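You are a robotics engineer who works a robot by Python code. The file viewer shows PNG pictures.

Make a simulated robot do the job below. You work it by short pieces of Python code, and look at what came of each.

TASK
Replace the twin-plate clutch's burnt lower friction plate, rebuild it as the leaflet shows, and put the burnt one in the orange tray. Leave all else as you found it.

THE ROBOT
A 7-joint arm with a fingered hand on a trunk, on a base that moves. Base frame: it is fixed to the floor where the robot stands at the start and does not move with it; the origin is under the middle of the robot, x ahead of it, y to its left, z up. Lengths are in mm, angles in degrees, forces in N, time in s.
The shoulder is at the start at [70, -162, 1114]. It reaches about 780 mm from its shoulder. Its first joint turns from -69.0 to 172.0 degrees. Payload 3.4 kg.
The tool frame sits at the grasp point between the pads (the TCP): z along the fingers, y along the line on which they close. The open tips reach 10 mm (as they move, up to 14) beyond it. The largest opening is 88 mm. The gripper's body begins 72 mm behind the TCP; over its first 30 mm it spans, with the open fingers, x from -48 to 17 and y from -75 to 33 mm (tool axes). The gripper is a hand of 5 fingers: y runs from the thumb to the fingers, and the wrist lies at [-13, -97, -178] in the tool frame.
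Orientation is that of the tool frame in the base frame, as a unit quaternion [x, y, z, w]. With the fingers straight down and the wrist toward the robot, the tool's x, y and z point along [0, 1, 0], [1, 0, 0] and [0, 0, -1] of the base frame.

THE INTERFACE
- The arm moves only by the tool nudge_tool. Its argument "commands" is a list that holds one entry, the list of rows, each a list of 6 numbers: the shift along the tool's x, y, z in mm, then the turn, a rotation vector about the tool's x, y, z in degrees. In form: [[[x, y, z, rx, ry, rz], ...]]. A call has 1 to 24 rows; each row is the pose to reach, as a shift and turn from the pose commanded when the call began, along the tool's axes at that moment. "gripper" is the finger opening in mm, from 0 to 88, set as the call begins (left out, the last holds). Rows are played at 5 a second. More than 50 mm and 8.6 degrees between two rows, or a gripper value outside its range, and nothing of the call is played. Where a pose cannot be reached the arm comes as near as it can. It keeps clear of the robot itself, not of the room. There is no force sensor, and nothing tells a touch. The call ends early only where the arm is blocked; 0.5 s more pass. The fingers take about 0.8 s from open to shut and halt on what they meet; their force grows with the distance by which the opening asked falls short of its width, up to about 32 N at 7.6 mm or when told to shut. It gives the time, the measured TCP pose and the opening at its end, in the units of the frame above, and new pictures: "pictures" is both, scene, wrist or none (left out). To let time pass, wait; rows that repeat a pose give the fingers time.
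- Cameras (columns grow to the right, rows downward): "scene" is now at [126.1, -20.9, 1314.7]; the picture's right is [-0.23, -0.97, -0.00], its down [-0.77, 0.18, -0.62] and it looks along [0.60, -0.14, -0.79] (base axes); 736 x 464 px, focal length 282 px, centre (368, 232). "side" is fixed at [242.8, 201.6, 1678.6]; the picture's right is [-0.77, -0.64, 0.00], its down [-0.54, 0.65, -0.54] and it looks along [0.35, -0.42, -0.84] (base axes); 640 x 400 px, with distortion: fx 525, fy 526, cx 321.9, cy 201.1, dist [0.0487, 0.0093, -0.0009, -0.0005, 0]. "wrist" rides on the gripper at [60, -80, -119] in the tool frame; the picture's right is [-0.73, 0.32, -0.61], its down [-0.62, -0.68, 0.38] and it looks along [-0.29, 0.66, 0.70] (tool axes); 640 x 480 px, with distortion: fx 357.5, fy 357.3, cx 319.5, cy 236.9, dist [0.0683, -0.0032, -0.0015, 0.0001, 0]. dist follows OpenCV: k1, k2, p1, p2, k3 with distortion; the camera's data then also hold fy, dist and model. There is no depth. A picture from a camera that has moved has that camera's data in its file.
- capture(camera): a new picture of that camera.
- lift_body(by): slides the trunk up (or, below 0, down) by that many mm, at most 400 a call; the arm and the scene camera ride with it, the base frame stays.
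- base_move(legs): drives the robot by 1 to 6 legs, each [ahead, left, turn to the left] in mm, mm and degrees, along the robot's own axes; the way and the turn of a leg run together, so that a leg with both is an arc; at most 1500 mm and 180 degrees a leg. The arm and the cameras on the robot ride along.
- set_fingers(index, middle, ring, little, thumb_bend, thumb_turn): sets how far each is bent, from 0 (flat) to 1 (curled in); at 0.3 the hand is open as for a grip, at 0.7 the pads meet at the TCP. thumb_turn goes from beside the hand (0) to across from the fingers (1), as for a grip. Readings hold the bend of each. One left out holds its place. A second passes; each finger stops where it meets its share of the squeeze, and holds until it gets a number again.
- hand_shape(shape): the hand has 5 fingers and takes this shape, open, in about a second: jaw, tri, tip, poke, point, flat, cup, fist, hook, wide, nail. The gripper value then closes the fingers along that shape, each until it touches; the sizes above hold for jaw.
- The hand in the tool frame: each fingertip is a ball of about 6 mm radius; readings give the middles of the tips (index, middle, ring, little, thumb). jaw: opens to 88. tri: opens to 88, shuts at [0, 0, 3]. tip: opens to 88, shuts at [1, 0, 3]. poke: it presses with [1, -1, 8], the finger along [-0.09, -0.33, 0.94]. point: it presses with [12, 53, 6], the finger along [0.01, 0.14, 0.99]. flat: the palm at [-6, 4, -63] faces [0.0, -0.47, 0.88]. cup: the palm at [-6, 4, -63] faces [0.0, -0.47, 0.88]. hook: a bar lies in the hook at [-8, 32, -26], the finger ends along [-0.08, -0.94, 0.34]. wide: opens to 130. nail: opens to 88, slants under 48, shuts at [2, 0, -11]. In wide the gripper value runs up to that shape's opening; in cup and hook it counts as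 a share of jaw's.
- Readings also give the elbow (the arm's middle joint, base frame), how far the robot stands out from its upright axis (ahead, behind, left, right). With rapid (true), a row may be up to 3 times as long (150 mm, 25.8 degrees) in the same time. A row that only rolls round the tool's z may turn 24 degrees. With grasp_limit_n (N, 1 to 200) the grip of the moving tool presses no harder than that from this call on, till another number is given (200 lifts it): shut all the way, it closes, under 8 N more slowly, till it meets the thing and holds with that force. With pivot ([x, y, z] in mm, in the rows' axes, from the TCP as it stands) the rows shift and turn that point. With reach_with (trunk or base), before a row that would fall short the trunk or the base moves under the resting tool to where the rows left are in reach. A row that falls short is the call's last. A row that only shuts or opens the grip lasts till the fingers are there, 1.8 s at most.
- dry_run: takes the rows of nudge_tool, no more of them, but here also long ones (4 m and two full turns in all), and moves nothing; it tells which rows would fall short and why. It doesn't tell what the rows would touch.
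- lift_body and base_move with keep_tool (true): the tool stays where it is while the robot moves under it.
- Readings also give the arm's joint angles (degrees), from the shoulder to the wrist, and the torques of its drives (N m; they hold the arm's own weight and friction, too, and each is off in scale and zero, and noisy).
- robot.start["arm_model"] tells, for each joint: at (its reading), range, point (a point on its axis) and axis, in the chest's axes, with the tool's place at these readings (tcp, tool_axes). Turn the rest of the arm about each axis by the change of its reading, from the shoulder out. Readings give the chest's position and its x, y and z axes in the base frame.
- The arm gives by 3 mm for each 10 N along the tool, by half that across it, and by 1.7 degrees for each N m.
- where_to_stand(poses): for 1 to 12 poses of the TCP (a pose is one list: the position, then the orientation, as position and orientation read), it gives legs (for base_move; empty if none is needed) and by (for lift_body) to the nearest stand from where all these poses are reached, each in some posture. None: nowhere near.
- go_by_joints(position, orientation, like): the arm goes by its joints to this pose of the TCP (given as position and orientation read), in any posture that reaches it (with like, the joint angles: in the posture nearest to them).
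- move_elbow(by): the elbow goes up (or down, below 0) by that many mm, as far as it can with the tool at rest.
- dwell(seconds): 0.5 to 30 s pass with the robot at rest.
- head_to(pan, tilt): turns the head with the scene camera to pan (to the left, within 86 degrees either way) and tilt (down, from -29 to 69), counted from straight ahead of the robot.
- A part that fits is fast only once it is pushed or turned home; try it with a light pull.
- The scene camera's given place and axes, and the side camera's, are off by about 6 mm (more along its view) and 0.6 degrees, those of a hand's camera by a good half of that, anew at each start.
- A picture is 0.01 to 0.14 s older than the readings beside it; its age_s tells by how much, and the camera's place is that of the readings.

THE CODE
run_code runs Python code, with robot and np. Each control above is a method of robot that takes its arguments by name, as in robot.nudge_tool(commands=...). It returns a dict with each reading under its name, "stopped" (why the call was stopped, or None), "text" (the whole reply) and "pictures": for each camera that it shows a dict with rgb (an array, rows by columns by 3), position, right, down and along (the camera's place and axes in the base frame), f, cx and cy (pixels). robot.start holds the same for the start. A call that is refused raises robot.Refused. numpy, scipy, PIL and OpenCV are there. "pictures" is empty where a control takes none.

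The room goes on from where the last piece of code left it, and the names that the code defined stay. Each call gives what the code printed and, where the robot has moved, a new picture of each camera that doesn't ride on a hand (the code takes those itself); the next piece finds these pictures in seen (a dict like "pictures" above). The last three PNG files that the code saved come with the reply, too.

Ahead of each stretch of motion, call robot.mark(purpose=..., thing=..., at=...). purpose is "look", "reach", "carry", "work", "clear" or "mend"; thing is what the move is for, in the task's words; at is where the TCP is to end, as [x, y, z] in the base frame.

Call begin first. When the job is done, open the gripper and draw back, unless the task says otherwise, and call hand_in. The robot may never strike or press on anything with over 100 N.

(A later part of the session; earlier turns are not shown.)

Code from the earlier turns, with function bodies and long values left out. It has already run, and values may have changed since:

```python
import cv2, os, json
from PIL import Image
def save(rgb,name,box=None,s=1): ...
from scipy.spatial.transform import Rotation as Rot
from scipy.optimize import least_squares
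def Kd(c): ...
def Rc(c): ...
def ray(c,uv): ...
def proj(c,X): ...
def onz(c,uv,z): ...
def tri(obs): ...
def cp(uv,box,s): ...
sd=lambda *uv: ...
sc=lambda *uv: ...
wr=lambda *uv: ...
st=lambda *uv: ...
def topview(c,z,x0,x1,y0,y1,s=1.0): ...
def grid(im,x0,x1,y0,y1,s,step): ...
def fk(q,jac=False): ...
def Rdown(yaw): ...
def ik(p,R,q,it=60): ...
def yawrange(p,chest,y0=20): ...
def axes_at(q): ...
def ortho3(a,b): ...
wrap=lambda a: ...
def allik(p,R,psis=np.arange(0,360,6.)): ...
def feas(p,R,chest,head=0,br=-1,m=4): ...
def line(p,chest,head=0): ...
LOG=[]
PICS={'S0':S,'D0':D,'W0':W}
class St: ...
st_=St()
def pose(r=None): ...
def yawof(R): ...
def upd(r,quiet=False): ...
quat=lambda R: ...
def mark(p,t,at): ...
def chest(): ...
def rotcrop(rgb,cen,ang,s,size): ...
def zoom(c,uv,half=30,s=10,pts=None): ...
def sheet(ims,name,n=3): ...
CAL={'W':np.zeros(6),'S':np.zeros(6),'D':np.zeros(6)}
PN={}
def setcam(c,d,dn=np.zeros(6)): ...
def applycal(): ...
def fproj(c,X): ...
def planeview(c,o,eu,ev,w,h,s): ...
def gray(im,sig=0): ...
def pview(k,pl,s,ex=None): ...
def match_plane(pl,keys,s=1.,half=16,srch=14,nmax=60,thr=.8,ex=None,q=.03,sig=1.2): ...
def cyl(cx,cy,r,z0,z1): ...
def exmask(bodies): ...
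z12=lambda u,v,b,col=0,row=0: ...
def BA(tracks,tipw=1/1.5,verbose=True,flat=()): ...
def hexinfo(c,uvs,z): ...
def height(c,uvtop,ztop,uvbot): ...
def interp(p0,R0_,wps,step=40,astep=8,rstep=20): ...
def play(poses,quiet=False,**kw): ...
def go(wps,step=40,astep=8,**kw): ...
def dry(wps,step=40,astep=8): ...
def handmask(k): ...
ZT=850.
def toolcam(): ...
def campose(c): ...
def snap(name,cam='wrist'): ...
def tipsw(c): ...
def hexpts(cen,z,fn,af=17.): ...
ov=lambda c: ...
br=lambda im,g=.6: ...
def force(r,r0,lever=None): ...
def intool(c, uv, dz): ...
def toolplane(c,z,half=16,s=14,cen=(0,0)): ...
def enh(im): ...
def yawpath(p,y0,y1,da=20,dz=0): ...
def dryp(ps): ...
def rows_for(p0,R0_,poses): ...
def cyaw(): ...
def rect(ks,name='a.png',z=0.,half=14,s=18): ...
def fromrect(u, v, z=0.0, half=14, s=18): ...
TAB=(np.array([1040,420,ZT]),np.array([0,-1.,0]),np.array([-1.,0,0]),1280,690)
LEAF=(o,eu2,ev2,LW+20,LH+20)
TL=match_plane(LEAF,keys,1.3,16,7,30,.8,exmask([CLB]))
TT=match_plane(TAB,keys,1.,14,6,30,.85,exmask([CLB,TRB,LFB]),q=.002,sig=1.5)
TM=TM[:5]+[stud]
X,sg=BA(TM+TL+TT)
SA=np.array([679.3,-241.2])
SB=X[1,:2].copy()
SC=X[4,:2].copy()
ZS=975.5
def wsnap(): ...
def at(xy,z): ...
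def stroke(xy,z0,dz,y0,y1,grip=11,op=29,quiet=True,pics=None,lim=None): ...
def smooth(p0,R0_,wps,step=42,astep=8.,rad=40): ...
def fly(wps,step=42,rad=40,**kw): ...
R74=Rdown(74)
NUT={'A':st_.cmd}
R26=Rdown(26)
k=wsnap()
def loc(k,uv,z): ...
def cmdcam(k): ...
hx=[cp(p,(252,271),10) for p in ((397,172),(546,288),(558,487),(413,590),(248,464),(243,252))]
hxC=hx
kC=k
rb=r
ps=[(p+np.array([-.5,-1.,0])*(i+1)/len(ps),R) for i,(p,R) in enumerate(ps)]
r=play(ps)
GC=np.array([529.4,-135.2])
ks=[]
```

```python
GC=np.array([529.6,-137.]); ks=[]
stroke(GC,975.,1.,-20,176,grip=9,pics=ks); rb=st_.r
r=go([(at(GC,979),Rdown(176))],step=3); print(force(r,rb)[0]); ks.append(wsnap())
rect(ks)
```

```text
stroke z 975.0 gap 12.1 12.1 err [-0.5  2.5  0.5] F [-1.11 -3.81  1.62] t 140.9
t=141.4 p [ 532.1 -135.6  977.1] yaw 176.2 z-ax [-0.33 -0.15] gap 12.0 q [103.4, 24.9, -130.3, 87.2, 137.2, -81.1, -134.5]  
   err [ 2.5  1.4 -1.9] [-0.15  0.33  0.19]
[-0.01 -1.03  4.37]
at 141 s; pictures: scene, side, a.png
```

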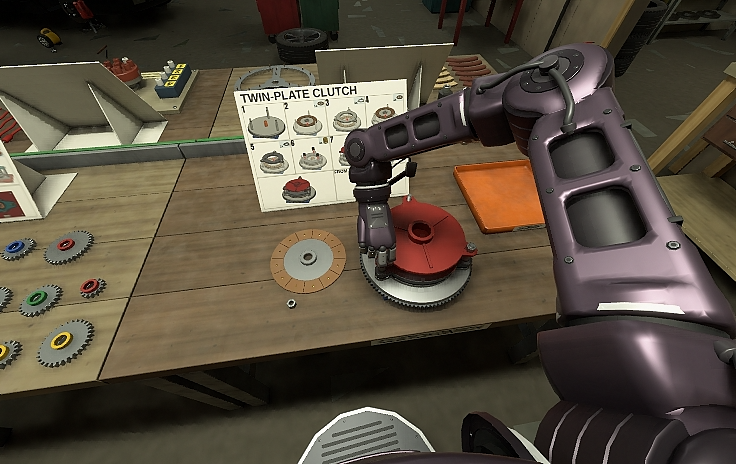

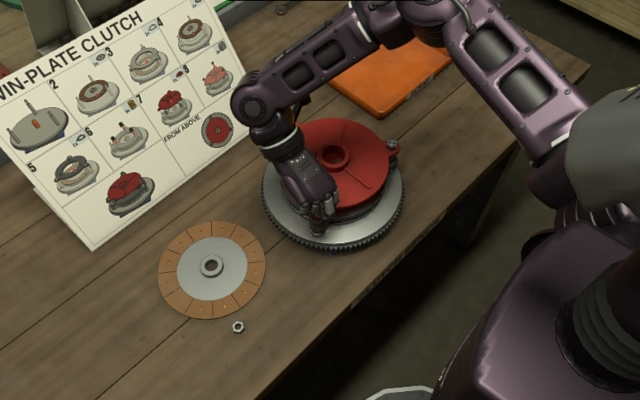

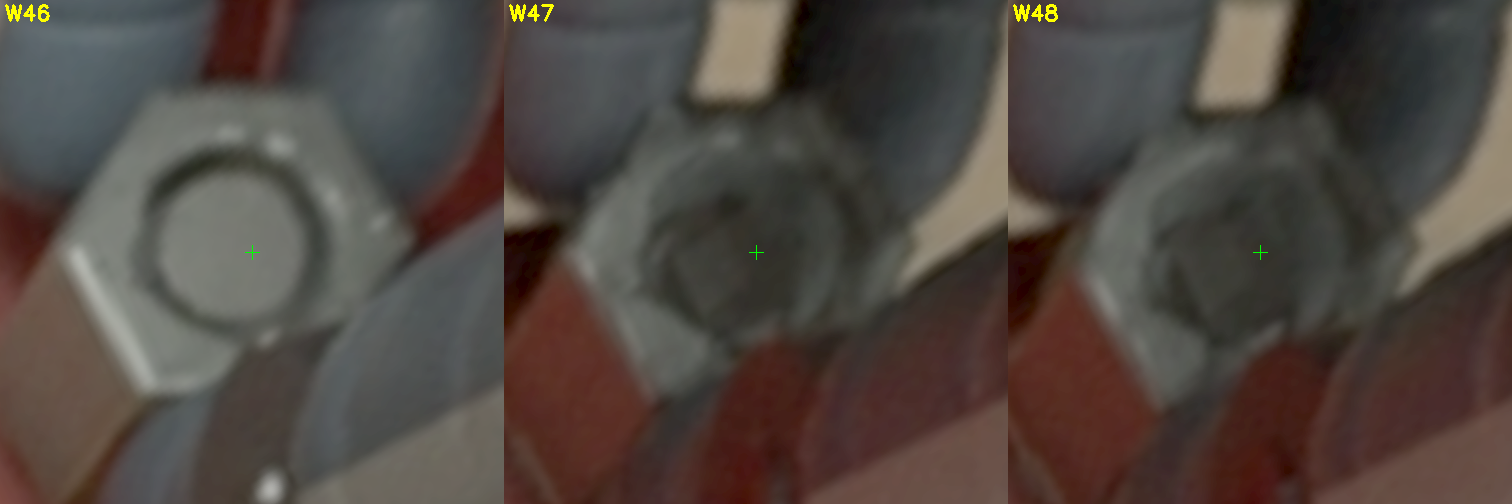

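```python
GC=np.array([529.8,-136.3]); ks=[]
play([(at(GC,976),Rdown(176))],quiet=True)
def stroke(xy,z0,dz,y0,y1,grip=9,op=29,quiet=True,pics=None,lim=None,ycur=None,da=18):
    p=st_.cmd[0].copy(); y=cyaw() if ycur is None else ycur
    if y<-120: y+=360
    play([(p,Rdown(y))],gripper=op,quiet=True); rb=st_.r
    ps=yawpath(p,y,y0,21); t=at(xy,z0); ps=[(p+(t-p)*(i+1)/len(ps),R) for i,(_,R) in enumerate(ps)]
    if abs(y-y0)>1: play(ps,quiet=True)
    kw={} if lim is None else dict(grasp_limit_n=lim)
    r=play([(t,Rdown(y0))],gripper=grip,quiet=True,**kw); g0=r['finger_gap']
    if pics is not None: pics.append(wsnap())
    r=play(yawpath(t,y0,y1,da,dz),quiet=quiet); print('stroke z %.1f'%z0,'gap',g0,r['finger_gap'],'err',pose()[0]-st_.cmd[0],'F',force(r,rb)[0] if abs(y-y1)<1 else '','t',r['time'])
    if pics is not None: pics.append(wsnap())
    return r
stroke(GC,975.6,1.,-24,100,pics=ks); rb=st_.r
r=go([(at(GC,980),Rdown(100))],step=3); print(force(r,rb)[0]); ks.append(wsnap())
rect(ks)
```

```text
stroke z 975.6 gap 14.2 12.6 err [0.7 0.8 0.7] F  t 149.6
t=150.4 p [ 530.5 -135.9  980.2] yaw 100.1 z-ax [-0.11 -0.01] gap 12.0 q [97.6, 51.9, -117.0, 107.2, 124.2, -46.9, -65.4]  
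   err [0.7 0.4 0.2] [-0.01  0.11  0.1 ]
[-0.21 -1.97  2.01]
at 150 s; pictures: scene, side, a.png
```

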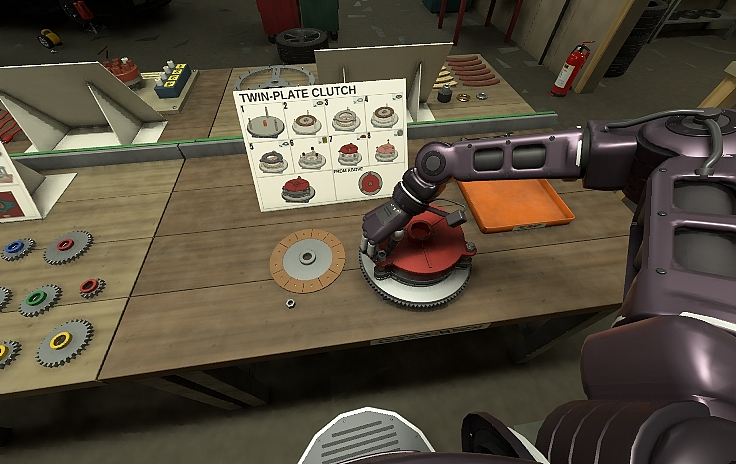

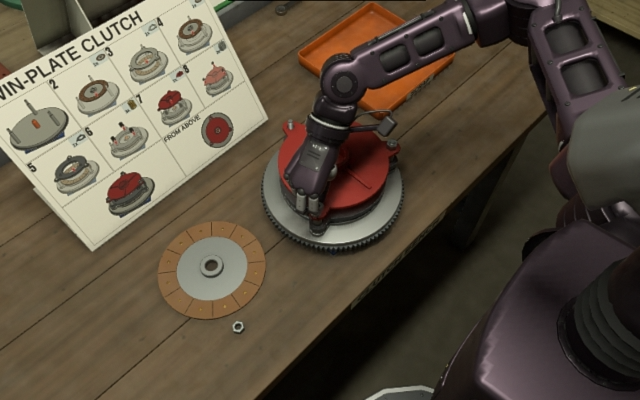

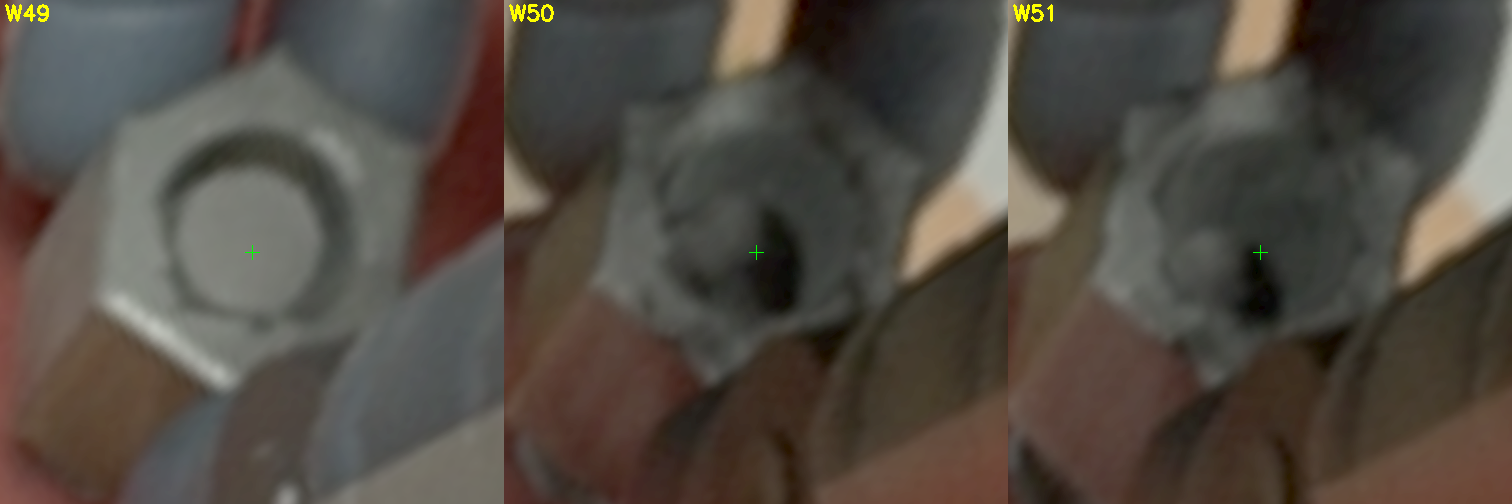

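```python
PC=np.array([489,72,860.8])
mark('carry','nut',PC)
r=fly([(at(GC,1000),Rdown(100),9),(np.array([515,-70,1015.]),Rdown(90)),(np.array([492,55,955.]),R74),(PC+[0,0,16],R74),(PC,R74,8)])
k1=wsnap()
mark('clear','nut',PC+[0,0,30])
play([st_.cmd],gripper=29); kC2=wsnap(); NUT['C']=st_.cmd
mark('reach','nut',at(SB,972))
r=fly([(PC+[0,0,25],R74,14),(np.array([495,20,1010.]),Rdown(65)),(np.array([505,-130,1030.]),Rdown(50)),(at(SB,1022),R26),(at(SB,990),R26)]); k=wsnap()
print(dryp(yawpath(at(SB,972),26,-74,10))); print(dryp(yawpath(at(SB,972),26,186,10)))
rect([k1,kC2]); c=PICS[k]; sheet([br(zoom(c,fproj(c,at(SB,971.5)[None])[0],40,10,fproj(cmdcam(k),np.vstack([hexpts(SB,971.5,26),at(SB,ZS)]))))],'b.png')
```

```text
t=153.3 p [490.4  72.5 861. ] yaw 73.9 z-ax [ 0.23 -0.03] gap 11.5 q [75.8, 19.2, -116.0, 106.6, 42.2, -33.2, 38.3]  
   err [1.4 0.5 0.2] [-0.03 -0.23 -0.1 ]
t=154.9 p [490.3  72.8 861. ] yaw 73.9 z-ax [ 0.23 -0.03] gap 29.8 q [75.7, 19.1, -115.9, 106.6, 42.2, -33.3, 38.3]  
   err [1.3 0.8 0.2] [-0.03 -0.23 -0.1 ]
t=158.3 p [ 513.8 -319.4  989.9] yaw 26.0 z-ax [0. 0.] gap 29.8 q [99.9, 90.7, -116.1, 124.1, 72.4, -40.4, 13.3]  
   err [-1.06 -0.73 -0.1 ] [ 0.    0.   -0.01]
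every row is in reach
fingertips at the last pose, as now bent (base frame): [[527.0, -336.0, 969.0], [514.0, -341.0, 969.0], [493.0, -319.0, 1019.0], [485.0, -321.0, 1024.0], [509.0, -298.0, 969.0]]
every row is in reach
fingertips at the last pose, as now bent (base frame): [[496.0, -328.0, 969.0], [494.0, -314.0, 969.0], [519.0, -297.0, 1019.0], [518.0, -288.0, 1024.0], [537.0, -316.0, 969.0]]
at 158 s; pictures: scene, side, a.png, b.png
```

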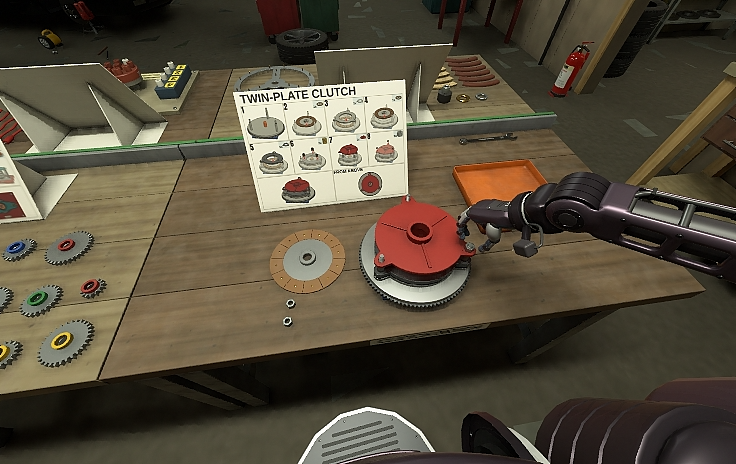

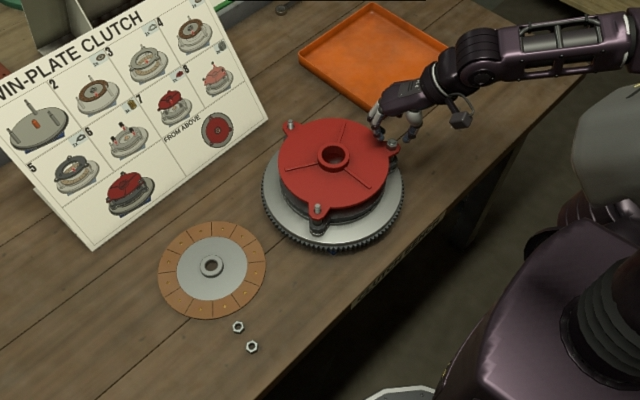

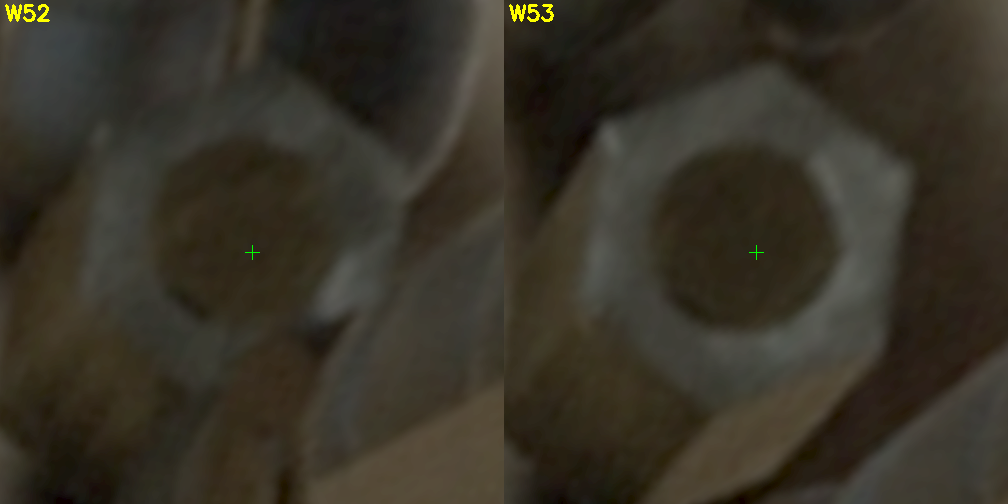

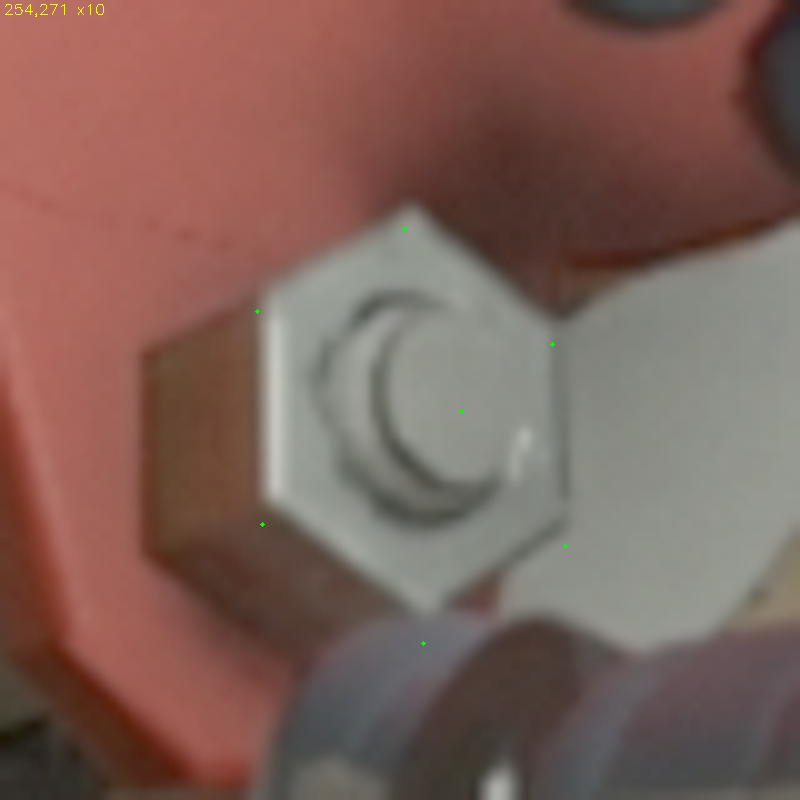

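```python
hxB=[cp(p,(254,271),10) for p in ((413,202),(560,318),(572,520),(428,618),(266,497),(262,285))]; kB=k
print(hexinfo(cmdcam(k),hxB,971.5),hexinfo(PICS[k],hxB,971.5))
GB=np.array([515.3,-317.9]); ks=[]
r=go([(at(GB,971),R26)],step=10); rb=r
r=play([st_.cmd],gripper=9); print(r['fingertips'],force(r,rb)[0]); ks.append(wsnap())
mark('work','nut',at(GB,976))
r=play(yawpath(at(GB,971),26,156,16,.6)); print(r['elbow']); ks.append(wsnap())
r=stroke(GB,971.4,.9,-54,156,pics=ks); print(LOG[-2]['joint angles'],LOG[-2]['elbow'],r['joint angles'])
rect(ks,s=14)
```

```text
(array([ 515.95, -317.85,  971.5 ]), 'AF 17.2', 'flat normal 25.8') (array([ 515.78, -318.97,  971.5 ]), 'AF 17.3', 'flat normal 25.5')
t=160.0 p [ 515.5 -317.9  970.3] yaw 26.0 z-ax [ 0.1  -0.06] gap 29.8 q [97.2, 89.2, -117.7, 122.8, 68.9, -36.6, 15.4]  
   err [ 0.2  0.  -0.7] [-0.06 -0.1  -0.01]
t=161.3 p [ 515.  -318.   970.2] yaw 26.0 z-ax [0. 0.] gap 13.7 q [97.1, 89.2, -117.7, 122.8, 68.8, -36.5, 15.4]  
   err [-0.3 -0.1 -0.8] [ 0.    0.   -0.01]
[[6.4, 10.8, 3.3], [-7.5, 10.2, 2.8], [-20.6, -5.9, -50.9], [-29.7, -6.7, -56.1], [0.0, -13.0, 1.7]] [-0.68 -0.57  2.42]
t=163.7 p [ 515.  -315.6  970.5] yaw 156.1 z-ax [0.23 0.28] gap 11.8 q [111.3, 47.6, -146.7, 84.4, 138.5, -81.2, -144.9]  
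   err [-0.3  2.3 -1.1] [ 0.28 -0.23  0.08]
[396.8, -399.1, 1299.2]
stroke z 971.4 gap 15.0 13.9 err [-0.9 -0.3 -0.1] F [ 0.85  3.78 -4.86] t 172.9
[116.4, 58.8, -146.3, 132.0, 46.9, -81.1, 135.7] [352.4, -436.9, 1297.2] [110.7, 48.1, -146.0, 84.5, 137.6, -80.9, -144.5]
at 173 s; pictures: scene, side, a.png
```

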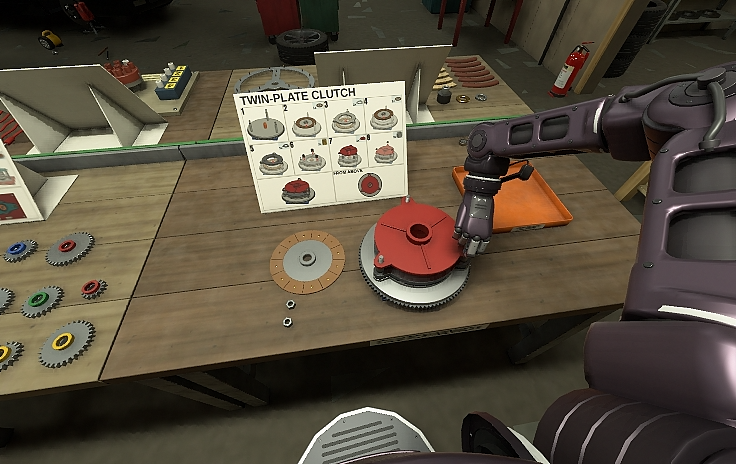

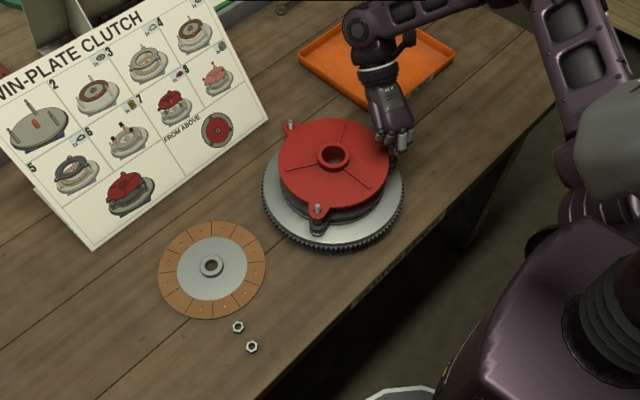

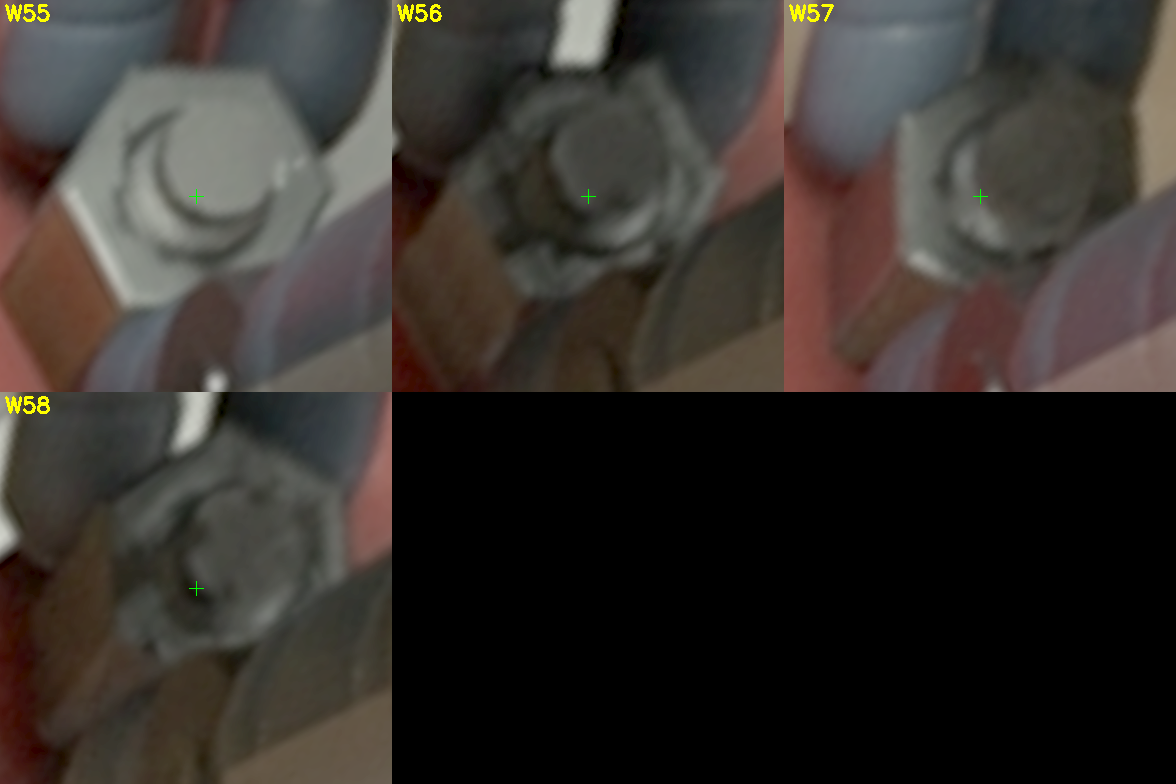

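```python
GB=np.array([515.3,-318.3]); ks=[]
for i in range(3): stroke(GB,972.6+.9*i,1.,-52,154,pics=ks)
stroke(GB,975.3,1.5,-52,140,pics=ks); rb=st_.r
r=go([(at(GB,980),Rdown(140))],step=3.5); print(force(r,rb)[0]); ks.append(wsnap())
rect(ks,s=14)
```

```text
stroke z 972.6 gap 14.2 13.2 err [-0.6 -2.8 -0.6] F  t 181.4
stroke z 973.5 gap 16.7 15.8 err [-1.8 -1.7 -0.4] F [ 3.09  4.45 -4.  ] t 190.5
stroke z 974.4 gap 15.1 13.1 err [-0.2  1.1 -0.6] F [ 1.56  1.19 -4.04] t 199.2
stroke z 975.3 gap 14.1 13.3 err [-0.5 -2.3 -1. ] F  t 207.8
t=208.5 p [ 515.2 -318.9  979.1] yaw 139.9 z-ax [-0.36 -0.04] gap 12.2 q [109.0, 54.6, -139.1, 84.2, 138.3, -81.2, -131.0]  
   err [-0.1 -0.6 -0.9] [-0.04  0.36 -0.1 ]
[-1.62 -0.14  1.3 ]
at 209 s; pictures: scene, side, a.png
```

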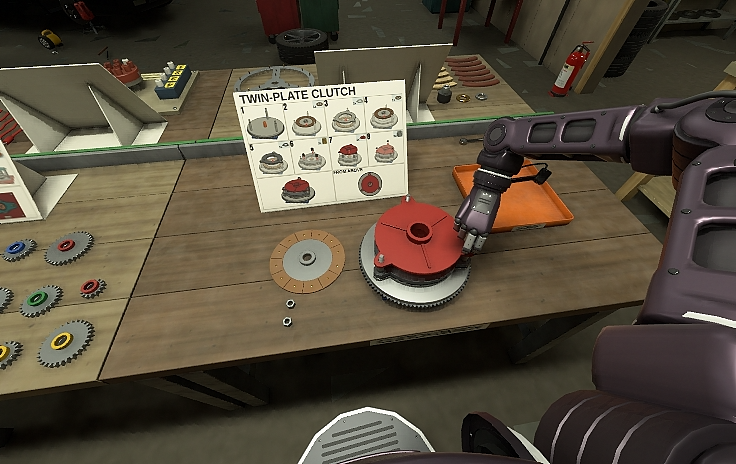

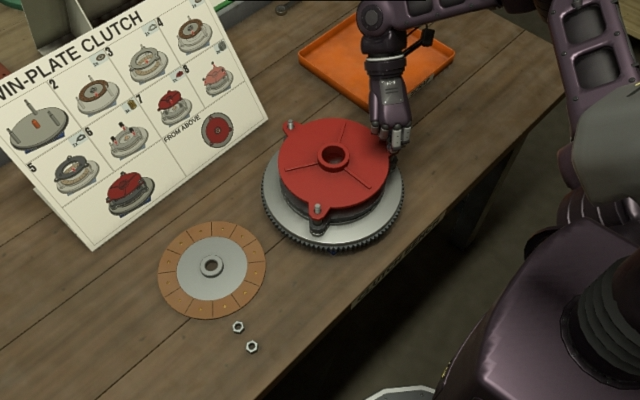

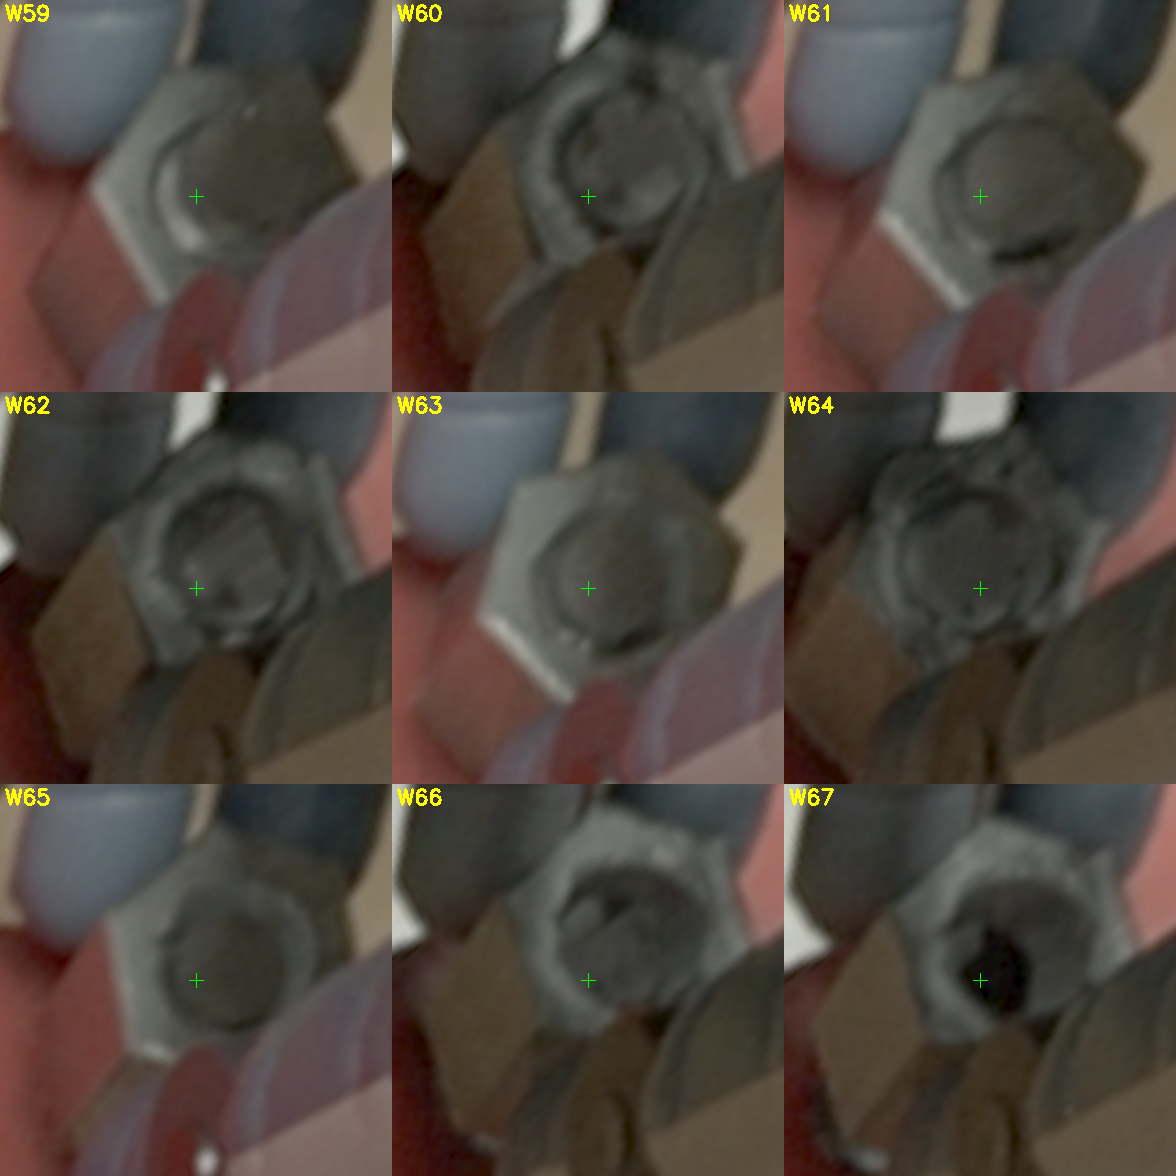

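```python
PB=np.array([480,122,860.6])
wps=[(at(GB,1000),Rdown(140),9),(np.array([505,-280,1025.]),Rdown(125)),(np.array([490,-70,1025.]),Rdown(90)),(np.array([482,100,960.]),R74),(PB+[0,0,16],R74),(PB,R74,8)]
ps=smooth(*st_.cmd,wps); print(len(ps),dryp(ps[:24]))
CEN=(SA+SB+SC)/3; print(CEN,[np.linalg.norm(s-CEN) for s in (SA,SB,SC)],[np.degrees(np.arctan2(*(s-CEN)[::-1])) for s in (SA,SB,SC)])
PICS['S3']=seen['scene']; PICS['D3']=seen['side']; applycal()
Image.fromarray(grid(topview(PICS['S2'],ZT,300,900,-900,450,1.),300,900,-900,450,1.,50)).save('a.png')
```

```text
19 every row is in reach
fingertips at the last pose, as now bent (base frame): [[477.0, 134.0, 858.0], [492.0, 132.0, 857.0], [500.0, 113.0, 915.0], [509.0, 109.0, 919.0], [478.0, 111.0, 858.0]]
[ 574.7  -232.57] [np.float64(104.95261037181751), np.float64(104.85376992009222), np.float64(104.77619313324382)] [np.float64(-4.718347807773715), np.float64(-124.79844713589901), np.float64(115.28842998200766)]
at 209 s; pictures: scene, side, a.png
```

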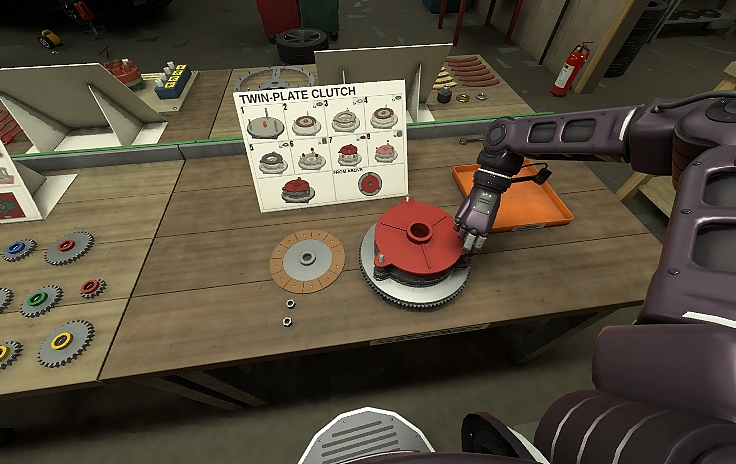

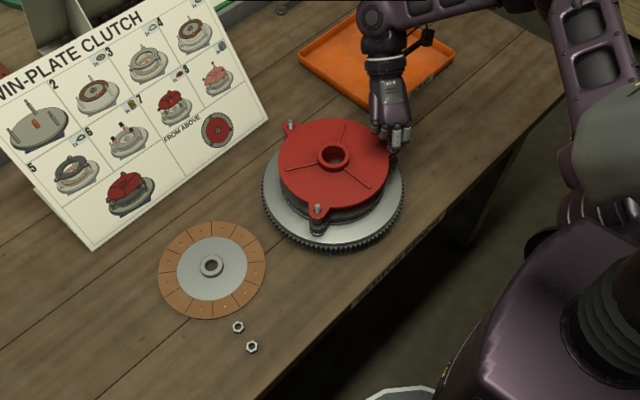

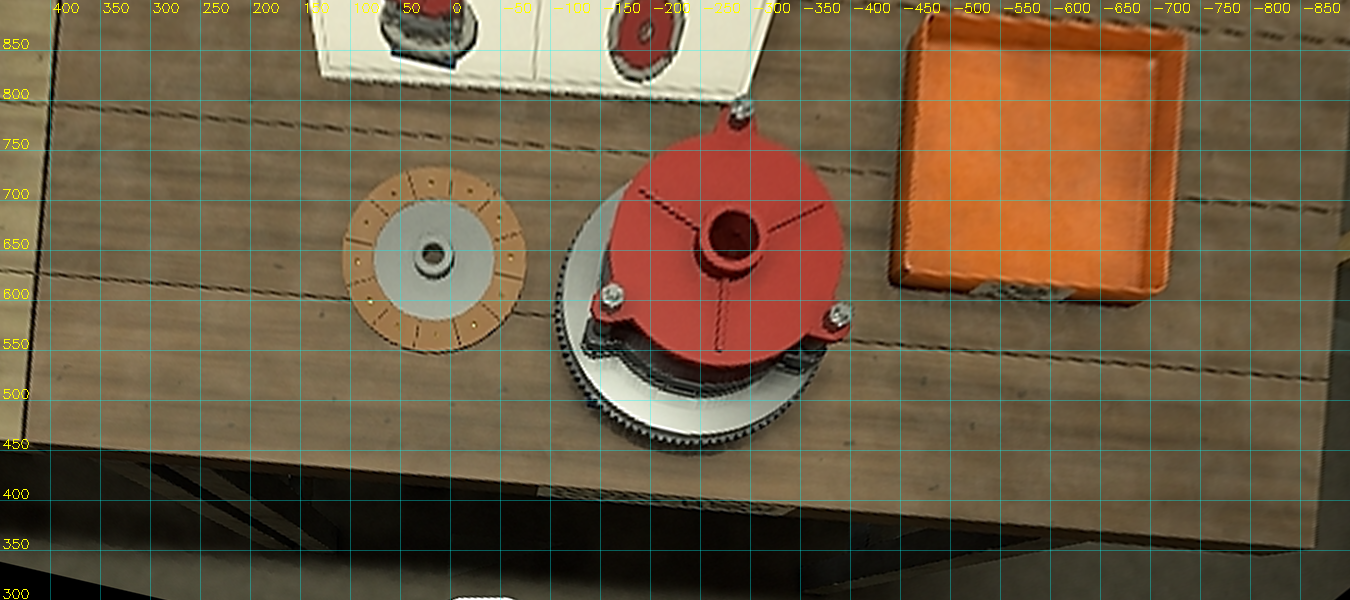

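```python
mark('carry','nut',PB)
r=play(ps)
mark('clear','nut',PB+[0,0,30])
play([st_.cmd],gripper=29); kB2=wsnap(); NUT['B']=st_.cmd
R25=Rdown(25)
mark('reach','cover',at(CEN,971.5))
r=fly([(PB+[0,0,25],R74,14),(np.array([500,70,1010.]),Rdown(65)),(at(CEN,1110),R25)])
def lift(by,**kw):
    r=upd(robot.lift_body(by=by,**kw))
    if not kw.get('keep_tool'): st_.cmd=(st_.cmd[0]+[0,0,by],st_.cmd[1])
    print('   err',pose()[0]-st_.cmd[0],r['chest position']); return r
r=play([st_.cmd],gripper=76,quiet=True); k0=wsnap()
lift(-105); k=wsnap(); print(st_.r['fingertips'])
rect([kB2]); save(PICS[k]['rgb'],'b.png',None,2)
```

```text
t=213.3 p [481.4 122.2 860.6] yaw 73.9 z-ax [ 0.23 -0.03] gap 12.9 q [75.1, 10.2, -115.4, 102.0, 41.3, -35.9, 43.3]  
   err [1.4 0.2 0. ] [-0.03 -0.23 -0.1 ]
t=215.6 p [481.  123.  860.8] yaw 73.9 z-ax [ 0.1  -0.13] gap 29.6 q [75.1, 10.1, -115.4, 102.1, 41.3, -36.0, 43.4]  
   err [1.  1.  0.2] [-0.13 -0.1  -0.1 ]
t=218.9 p [ 572.5 -233.9 1112.1] yaw 25.2 z-ax [-0.11  0.47] gap 29.8 q [113.1, 71.9, -106.9, 122.7, 81.5, -57.1, 29.8]  
   err [-2.2  -1.33  2.1 ] [0.47 0.11 0.16]
t=221.7 p [ 572.7 -233.2 1008. ] yaw 25.2 z-ax [-0.07  0.32] gap 75.4 q [117.1, 71.5, -111.0, 122.8, 82.2, -56.3, 30.0]  
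   err [-2.   -0.63  3.  ] [113.6, -22.5, 1136.6]
[[8.5, 44.0, 3.1], [-6.0, 43.8, 2.8], [-20.5, -6.3, -46.3], [-30.8, -7.7, -52.0], [0.1, -44.5, 1.8]]
at 222 s; pictures: scene, side, a.png, b.png
```

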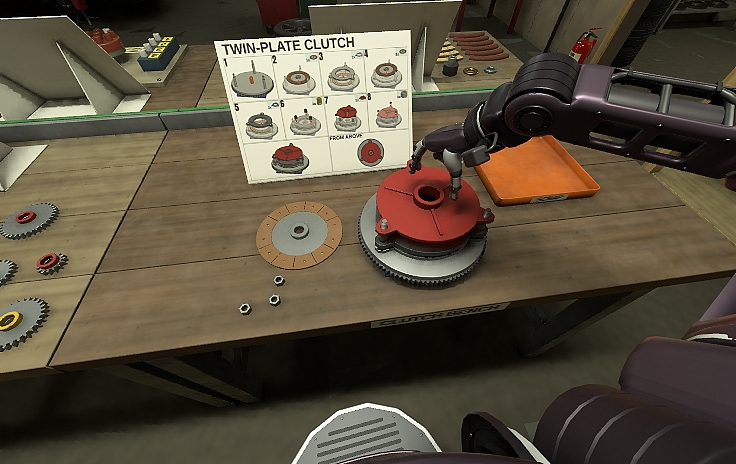

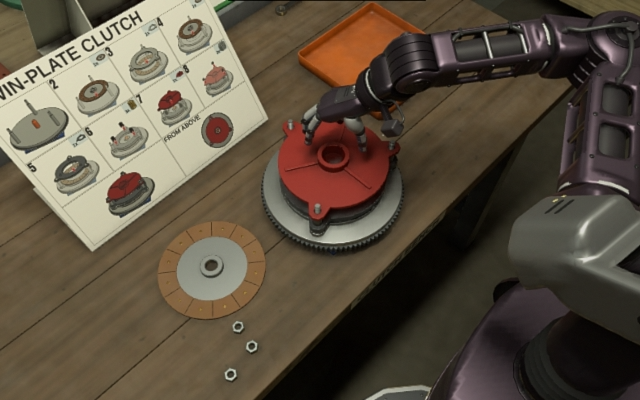

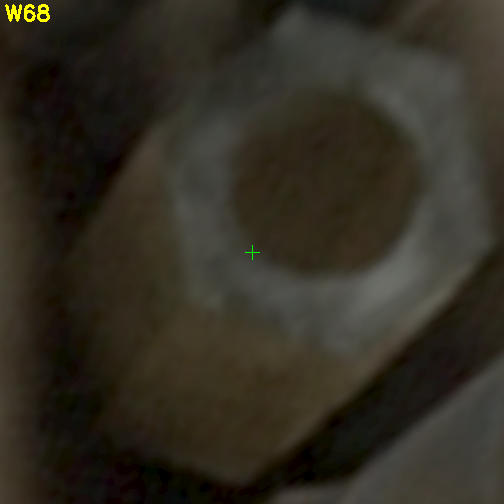

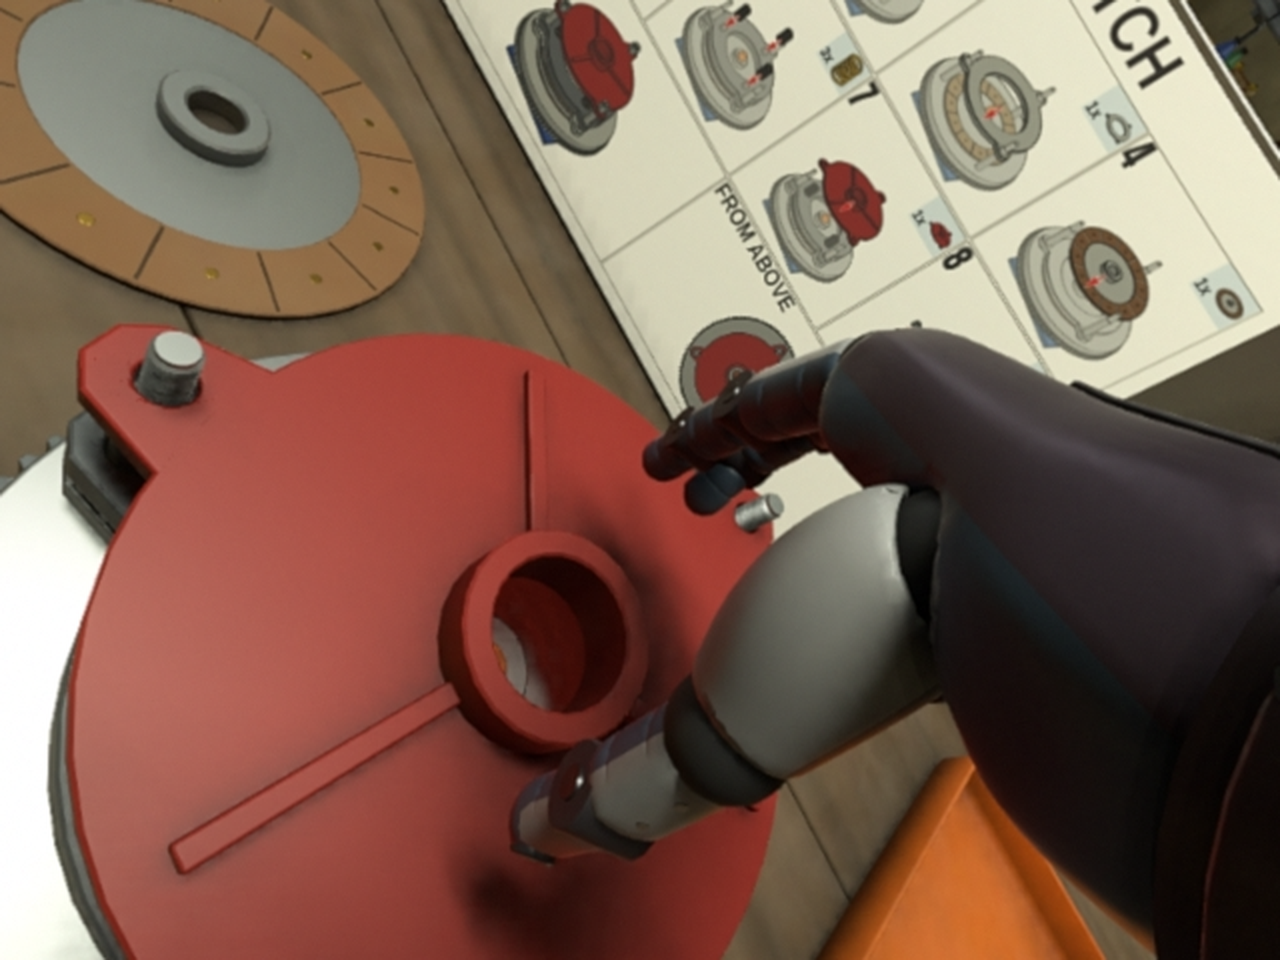

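```python
# static map from the bundle adjustment
MAP=[]
for tr,Xp,pl in [(t,X[len(TM)+i],'L') for i,t in enumerate(TL)]+[(t,X[len(TM)+len(TL)+i],'T') for i,t in enumerate(TT)]:
    if pl=='T' and abs(Xp[2]-ZT)>2.5 and not (np.hypot(Xp[0]-638,Xp[1]-17)<92 and abs(Xp[2]-855)<2.5): continue
    if pl=='T' and Xp[0]<405: continue
    e=max(np.linalg.norm(fproj(PICS[k],Xp[None])[0]-uv) for k,uv in tr.items())
    if e>.8: continue
    kk=min(tr,key=lambda k:np.linalg.norm(PICS[k]['position']-Xp)/PICS[k]['f'])
    MAP.append((Xp,pl,kk))
print(len(MAP))
GR={}
def gimg(k):
    if k not in GR: GR[k]=gray(PICS[k]['rgb'])
    return GR[k]
def patch(k,Xp,pl,half,s=1.):
    e1,e2=(LEAF[1],LEAF[2]) if pl=='L' else (TAB[1],TAB[2]); g=np.arange(-half,half+1)/s
    uv=fproj(PICS[k],Xp+g[None,:,None]*e1+g[:,None,None]*e2).astype('f4')
    return cv2.remap(gimg(k),uv[...,0],uv[...,1],cv2.INTER_CUBIC),uv,e1,e2
def pnp(k,verbose=True,thr=.85):
    c=PICS[k]; hm=handmask(k); H,Wd=hm.shape; obs=[]
    for Xp,pl,kr in MAP:
        u=fproj(c,Xp[None])[0]
        if not(8<u[0]<Wd-8 and 8<u[1]<H-8) or not hm[int(u[1]),int(u[0])]: continue
        s=1.3 if pl=='L' else 1.
        I,uv,e1,e2=patch(k,Xp,pl,20,s); u2=uv[6:-6,6:-6]
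        if u2.min()<1 or u2[...,0].max()>Wd-2 or u2[...,1].max()>H-2 or hm[u2[...,1].astype(int),u2[...,0].astype(int)].min()==0: continue
        T=patch(kr,Xp,pl,14,s)[0]
        R=cv2.matchTemplate(cv2.GaussianBlur(I,(0,0),1.3),cv2.GaussianBlur(T,(0,0),1.3),cv2.TM_CCOEFF_NORMED); _,mx,_,(a,b)=cv2.minMaxLoc(R)
        if mx<thr or a in(0,12) or b in(0,12): continue
        N=R[b-1:b+2,a-1:a+2]; g=np.array([N[1,2]-N[1,0],N[2,1]-N[0,1]])/2; hxy=(N[2,2]+N[0,0]-N[0,2]-N[2,0])/4
        Hs=np.array([[N[1,2]+N[1,0]-2*mx,hxy],[hxy,N[2,1]+N[0,1]-2*mx]]); w=np.linalg.eigvalsh(-Hs)
        if w[0]<.1*w[1]: continue
        d=(np.array([a-6,b-6])-np.linalg.solve(Hs,g))/s
        obs.append((Xp,fproj(c,(Xp+d[0]*e1+d[1]*e2)[None])[0]))
    if len(obs)<3:
        if verbose: print(k,'pnp: only',len(obs))
        return None
    A=np.array([o[0] for o in obs]);U=np.array([o[1] for o in obs])
    def res(x):
        setcam(c,CAL[k[0]],x); e=(fproj(c,A)-U)/.35; n2=(e**2).sum(1,keepdims=True)
        return np.r_[(e*np.sqrt(4*np.log1p(n2/4)/(n2+1e-12))).ravel(),x[:3]/.7,x[3:]/.1]
    o=least_squares(res,PN.get(k,np.zeros(6)),diff_step=None,x_scale=[1,1,1,.1,.1,.1]); PN[k]=o.x; setcam(c,CAL[k[0]],o.x)
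    if verbose:
        sg=np.sqrt(np.diag(np.linalg.inv(o.jac.T@o.jac))); txt=''
        if k[0]=='W': p,R=campose(c); txt='tcp %s -cmd %s rot %s'%(p,p-c['cmd'][0],np.degrees(Rot.from_matrix(R@c['cmd'][1].T).as_rotvec()))
        print(k,'n',len(obs),'med %.2f'%np.median(np.linalg.norm(fproj(c,A)-U,axis=1)),'sg',sg[:3],txt)
    return campose(c) if k[0]=='W' else None
for kk in (kC,kB,k0,k): pnp(kk)
print(hexinfo(PICS[kC],hxC,971.5),hexinfo(PICS[kB],hxB,971.5))
from scipy.ndimage import map_coordinates
def edgefit(curves,x0,srch=(5,2.5,1.5),prior=None,draw=None,minq=4,masks=True):
    """curves: list of (cam or key, f(x)->Nx3 polyline points, polarity or 0). returns x"""
    x=np.array(x0,float)
    for sr in srch:
        obs=[]
        for cv_ in curves:
            k,f=cv_[:2]; c=PICS[k] if isinstance(k,str) else k
            im=cv2.GaussianBlur(np.sqrt(c['rgb'].astype('f4'))*16,(0,0),.6); Pn=f(x); uv=fproj(c,Pn); t=np.gradient(uv,axis=0); n=np.c_[t[:,1],-t[:,0]]; n/=np.linalg.norm(n,axis=1)[:,None]+1e-9
            H,Wd=im.shape[:2]; ok=(uv[:,0]>3)&(uv[:,0]<Wd-4)&(uv[:,1]>3)&(uv[:,1]<H-4)
            if masks and (not isinstance(k,str) or k[0]=='W'):
                hm=c.get('mask'); hm=handmask('W3') if hm is None else hm
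                ok&=hm[np.clip(uv[:,1],0,H-1).astype(int),np.clip(uv[:,0],0,Wd-1).astype(int)]>0
            ss=np.arange(-sr-.5,sr+.51,.25); S_=uv[:,None]+ss[None,:,None]*n[:,None]
            V=np.stack([map_coordinates(im[...,ch],[S_[...,1],S_[...,0]],order=1,mode='nearest') for ch in range(3)],-1)
            Dv=V[:,4:]-V[:,:-4]; Gd=np.linalg.norm(Dv,axis=2)/np.sqrt(3); s2=ss[2:-2]
            if len(cv_)>2 and cv_[2]: Gd=Gd*(np.sign(Dv.sum(2))==cv_[2])
            j=Gd.argmax(1); q=Gd.max(1); ok&=(q>minq)&(j>0)&(j<len(s2)-1); j=np.clip(j,1,len(s2)-2); i=np.arange(len(j))
            a,b,d=Gd[i,j-1],Gd[i,j],Gd[i,j+1]; off=s2[j]+.25*np.clip(.5*(a-d)/(a-2*b+d-1e-9),-1,1)
            obs.append((c,f,ok,uv+off[:,None]*n,n))
        def res(x):
            r=[((fproj(c,f(x))-e)*n).sum(1)[ok]/.4 for c,f,ok,e,n in obs]; r=np.concatenate(r); r=np.sign(r)*np.sqrt(2*np.log1p(r*r/2))
            return r if prior is None else np.r_[r,(x-x0)/np.array(prior)]
        o=least_squares(res,x,x_scale=1.); x=o.x
    rs=[((fproj(c,f(x))-e)*n).sum(1)[ok] for c,f,ok,e,n in obs]
    info=' '.join('%d:%.2f'%(len(r),np.median(abs(r))) if len(r) else '0' for r in rs)
    if draw:
        ims={}
        for c,f,ok,e,n in obs: ims.setdefault(id(c['rgb']),[c,[],[]]); ims[id(c['rgb'])][1].append(fproj(c,f(x))); ims[id(c['rgb'])][2].append(e[ok])
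        tiles=[]
        for c,A,B in ims.values():
            A=np.vstack(A);B=np.vstack(B); H,Wd=c['rgb'].shape[:2]; Av=A[(A[:,0]>0)&(A[:,0]<Wd)&(A[:,1]>0)&(A[:,1]<H)]; lo,hi=Av.min(0)-12,Av.max(0)+12; s=draw[1]/max(hi-lo); o_=(lo+hi)/2-max(hi-lo)/2
            im=br(cv2.warpAffine(c['rgb'],np.array([[s,0,-o_[0]*s],[0,s,-o_[1]*s]]),(draw[1],draw[1]),flags=cv2.INTER_CUBIC),.7)
            for p in Av: cv2.circle(im,tuple(np.round((p-o_)*s).astype(int).tolist()),1,(0,255,0),-1)
            tiles.append(im)
        sheet(tiles,draw[0],2 if len(tiles)in(2,4) else 3)
    return x,info
def circ(cx,cy,r,z,a0=0,a1=360,n=None):
    a=np.radians(np.linspace(a0,a1,n or max(6,int(abs(a1-a0)/5)))); return np.c_[cx+r*np.cos(a),cy+r*np.sin(a),np.full(len(a),z)]
cur=[]
for kk in (k,k0,'W2','W16','W20'):
    cur+=[(kk,lambda x:circ(x[0],x[1],x[3],x[2])),(kk,lambda x:circ(x[0],x[1],x[4],x[2]))]
print(edgefit(cur,[574.3,-232.3,975,28,20],draw=('a.png',520)))
```

```text
255
W34 n 74 med 0.16 sg [0.36 0.26 0.22] tcp [ 531.08 -141.06  989.38] -cmd [ 1.14 -3.23 -0.62] rot [0.06 0.03 0.19]
W54 n 36 med 0.13 sg [0.51 0.5  0.44] tcp [ 514.37 -319.46  990.6 ] -cmd [-0.5  -0.79  0.6 ] rot [ 0.12  0.1  -0.13]
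W69 n 100 med 0.11 sg [0.41 0.29 0.13] tcp [ 571.86 -234.53 1112.25] -cmd [-2.84 -1.96  2.25] rot [0.31 0.04 0.24]
W70 n 66 med 0.11 sg [0.42 0.32 0.19] tcp [ 571.71 -233.52 1007.95] -cmd [-3.   -0.95  2.95] rot [0.29 0.04 0.17]
(array([ 530.8 , -137.94,  971.5 ]), 'AF 17.2', 'flat normal 26.2') (array([ 515.87, -318.69,  971.5 ]), 'AF 17.3', 'flat normal 25.6')
(array([ 574.81, -232.34,  973.9 ,   26.89,   19.96]), '34:0.49 33:0.50 68:0.35 71:0.21 69:0.53 43:0.85 31:0.82 70:0.37 39:0.44 47:0.39')
at 222 s; pictures: a.png
```

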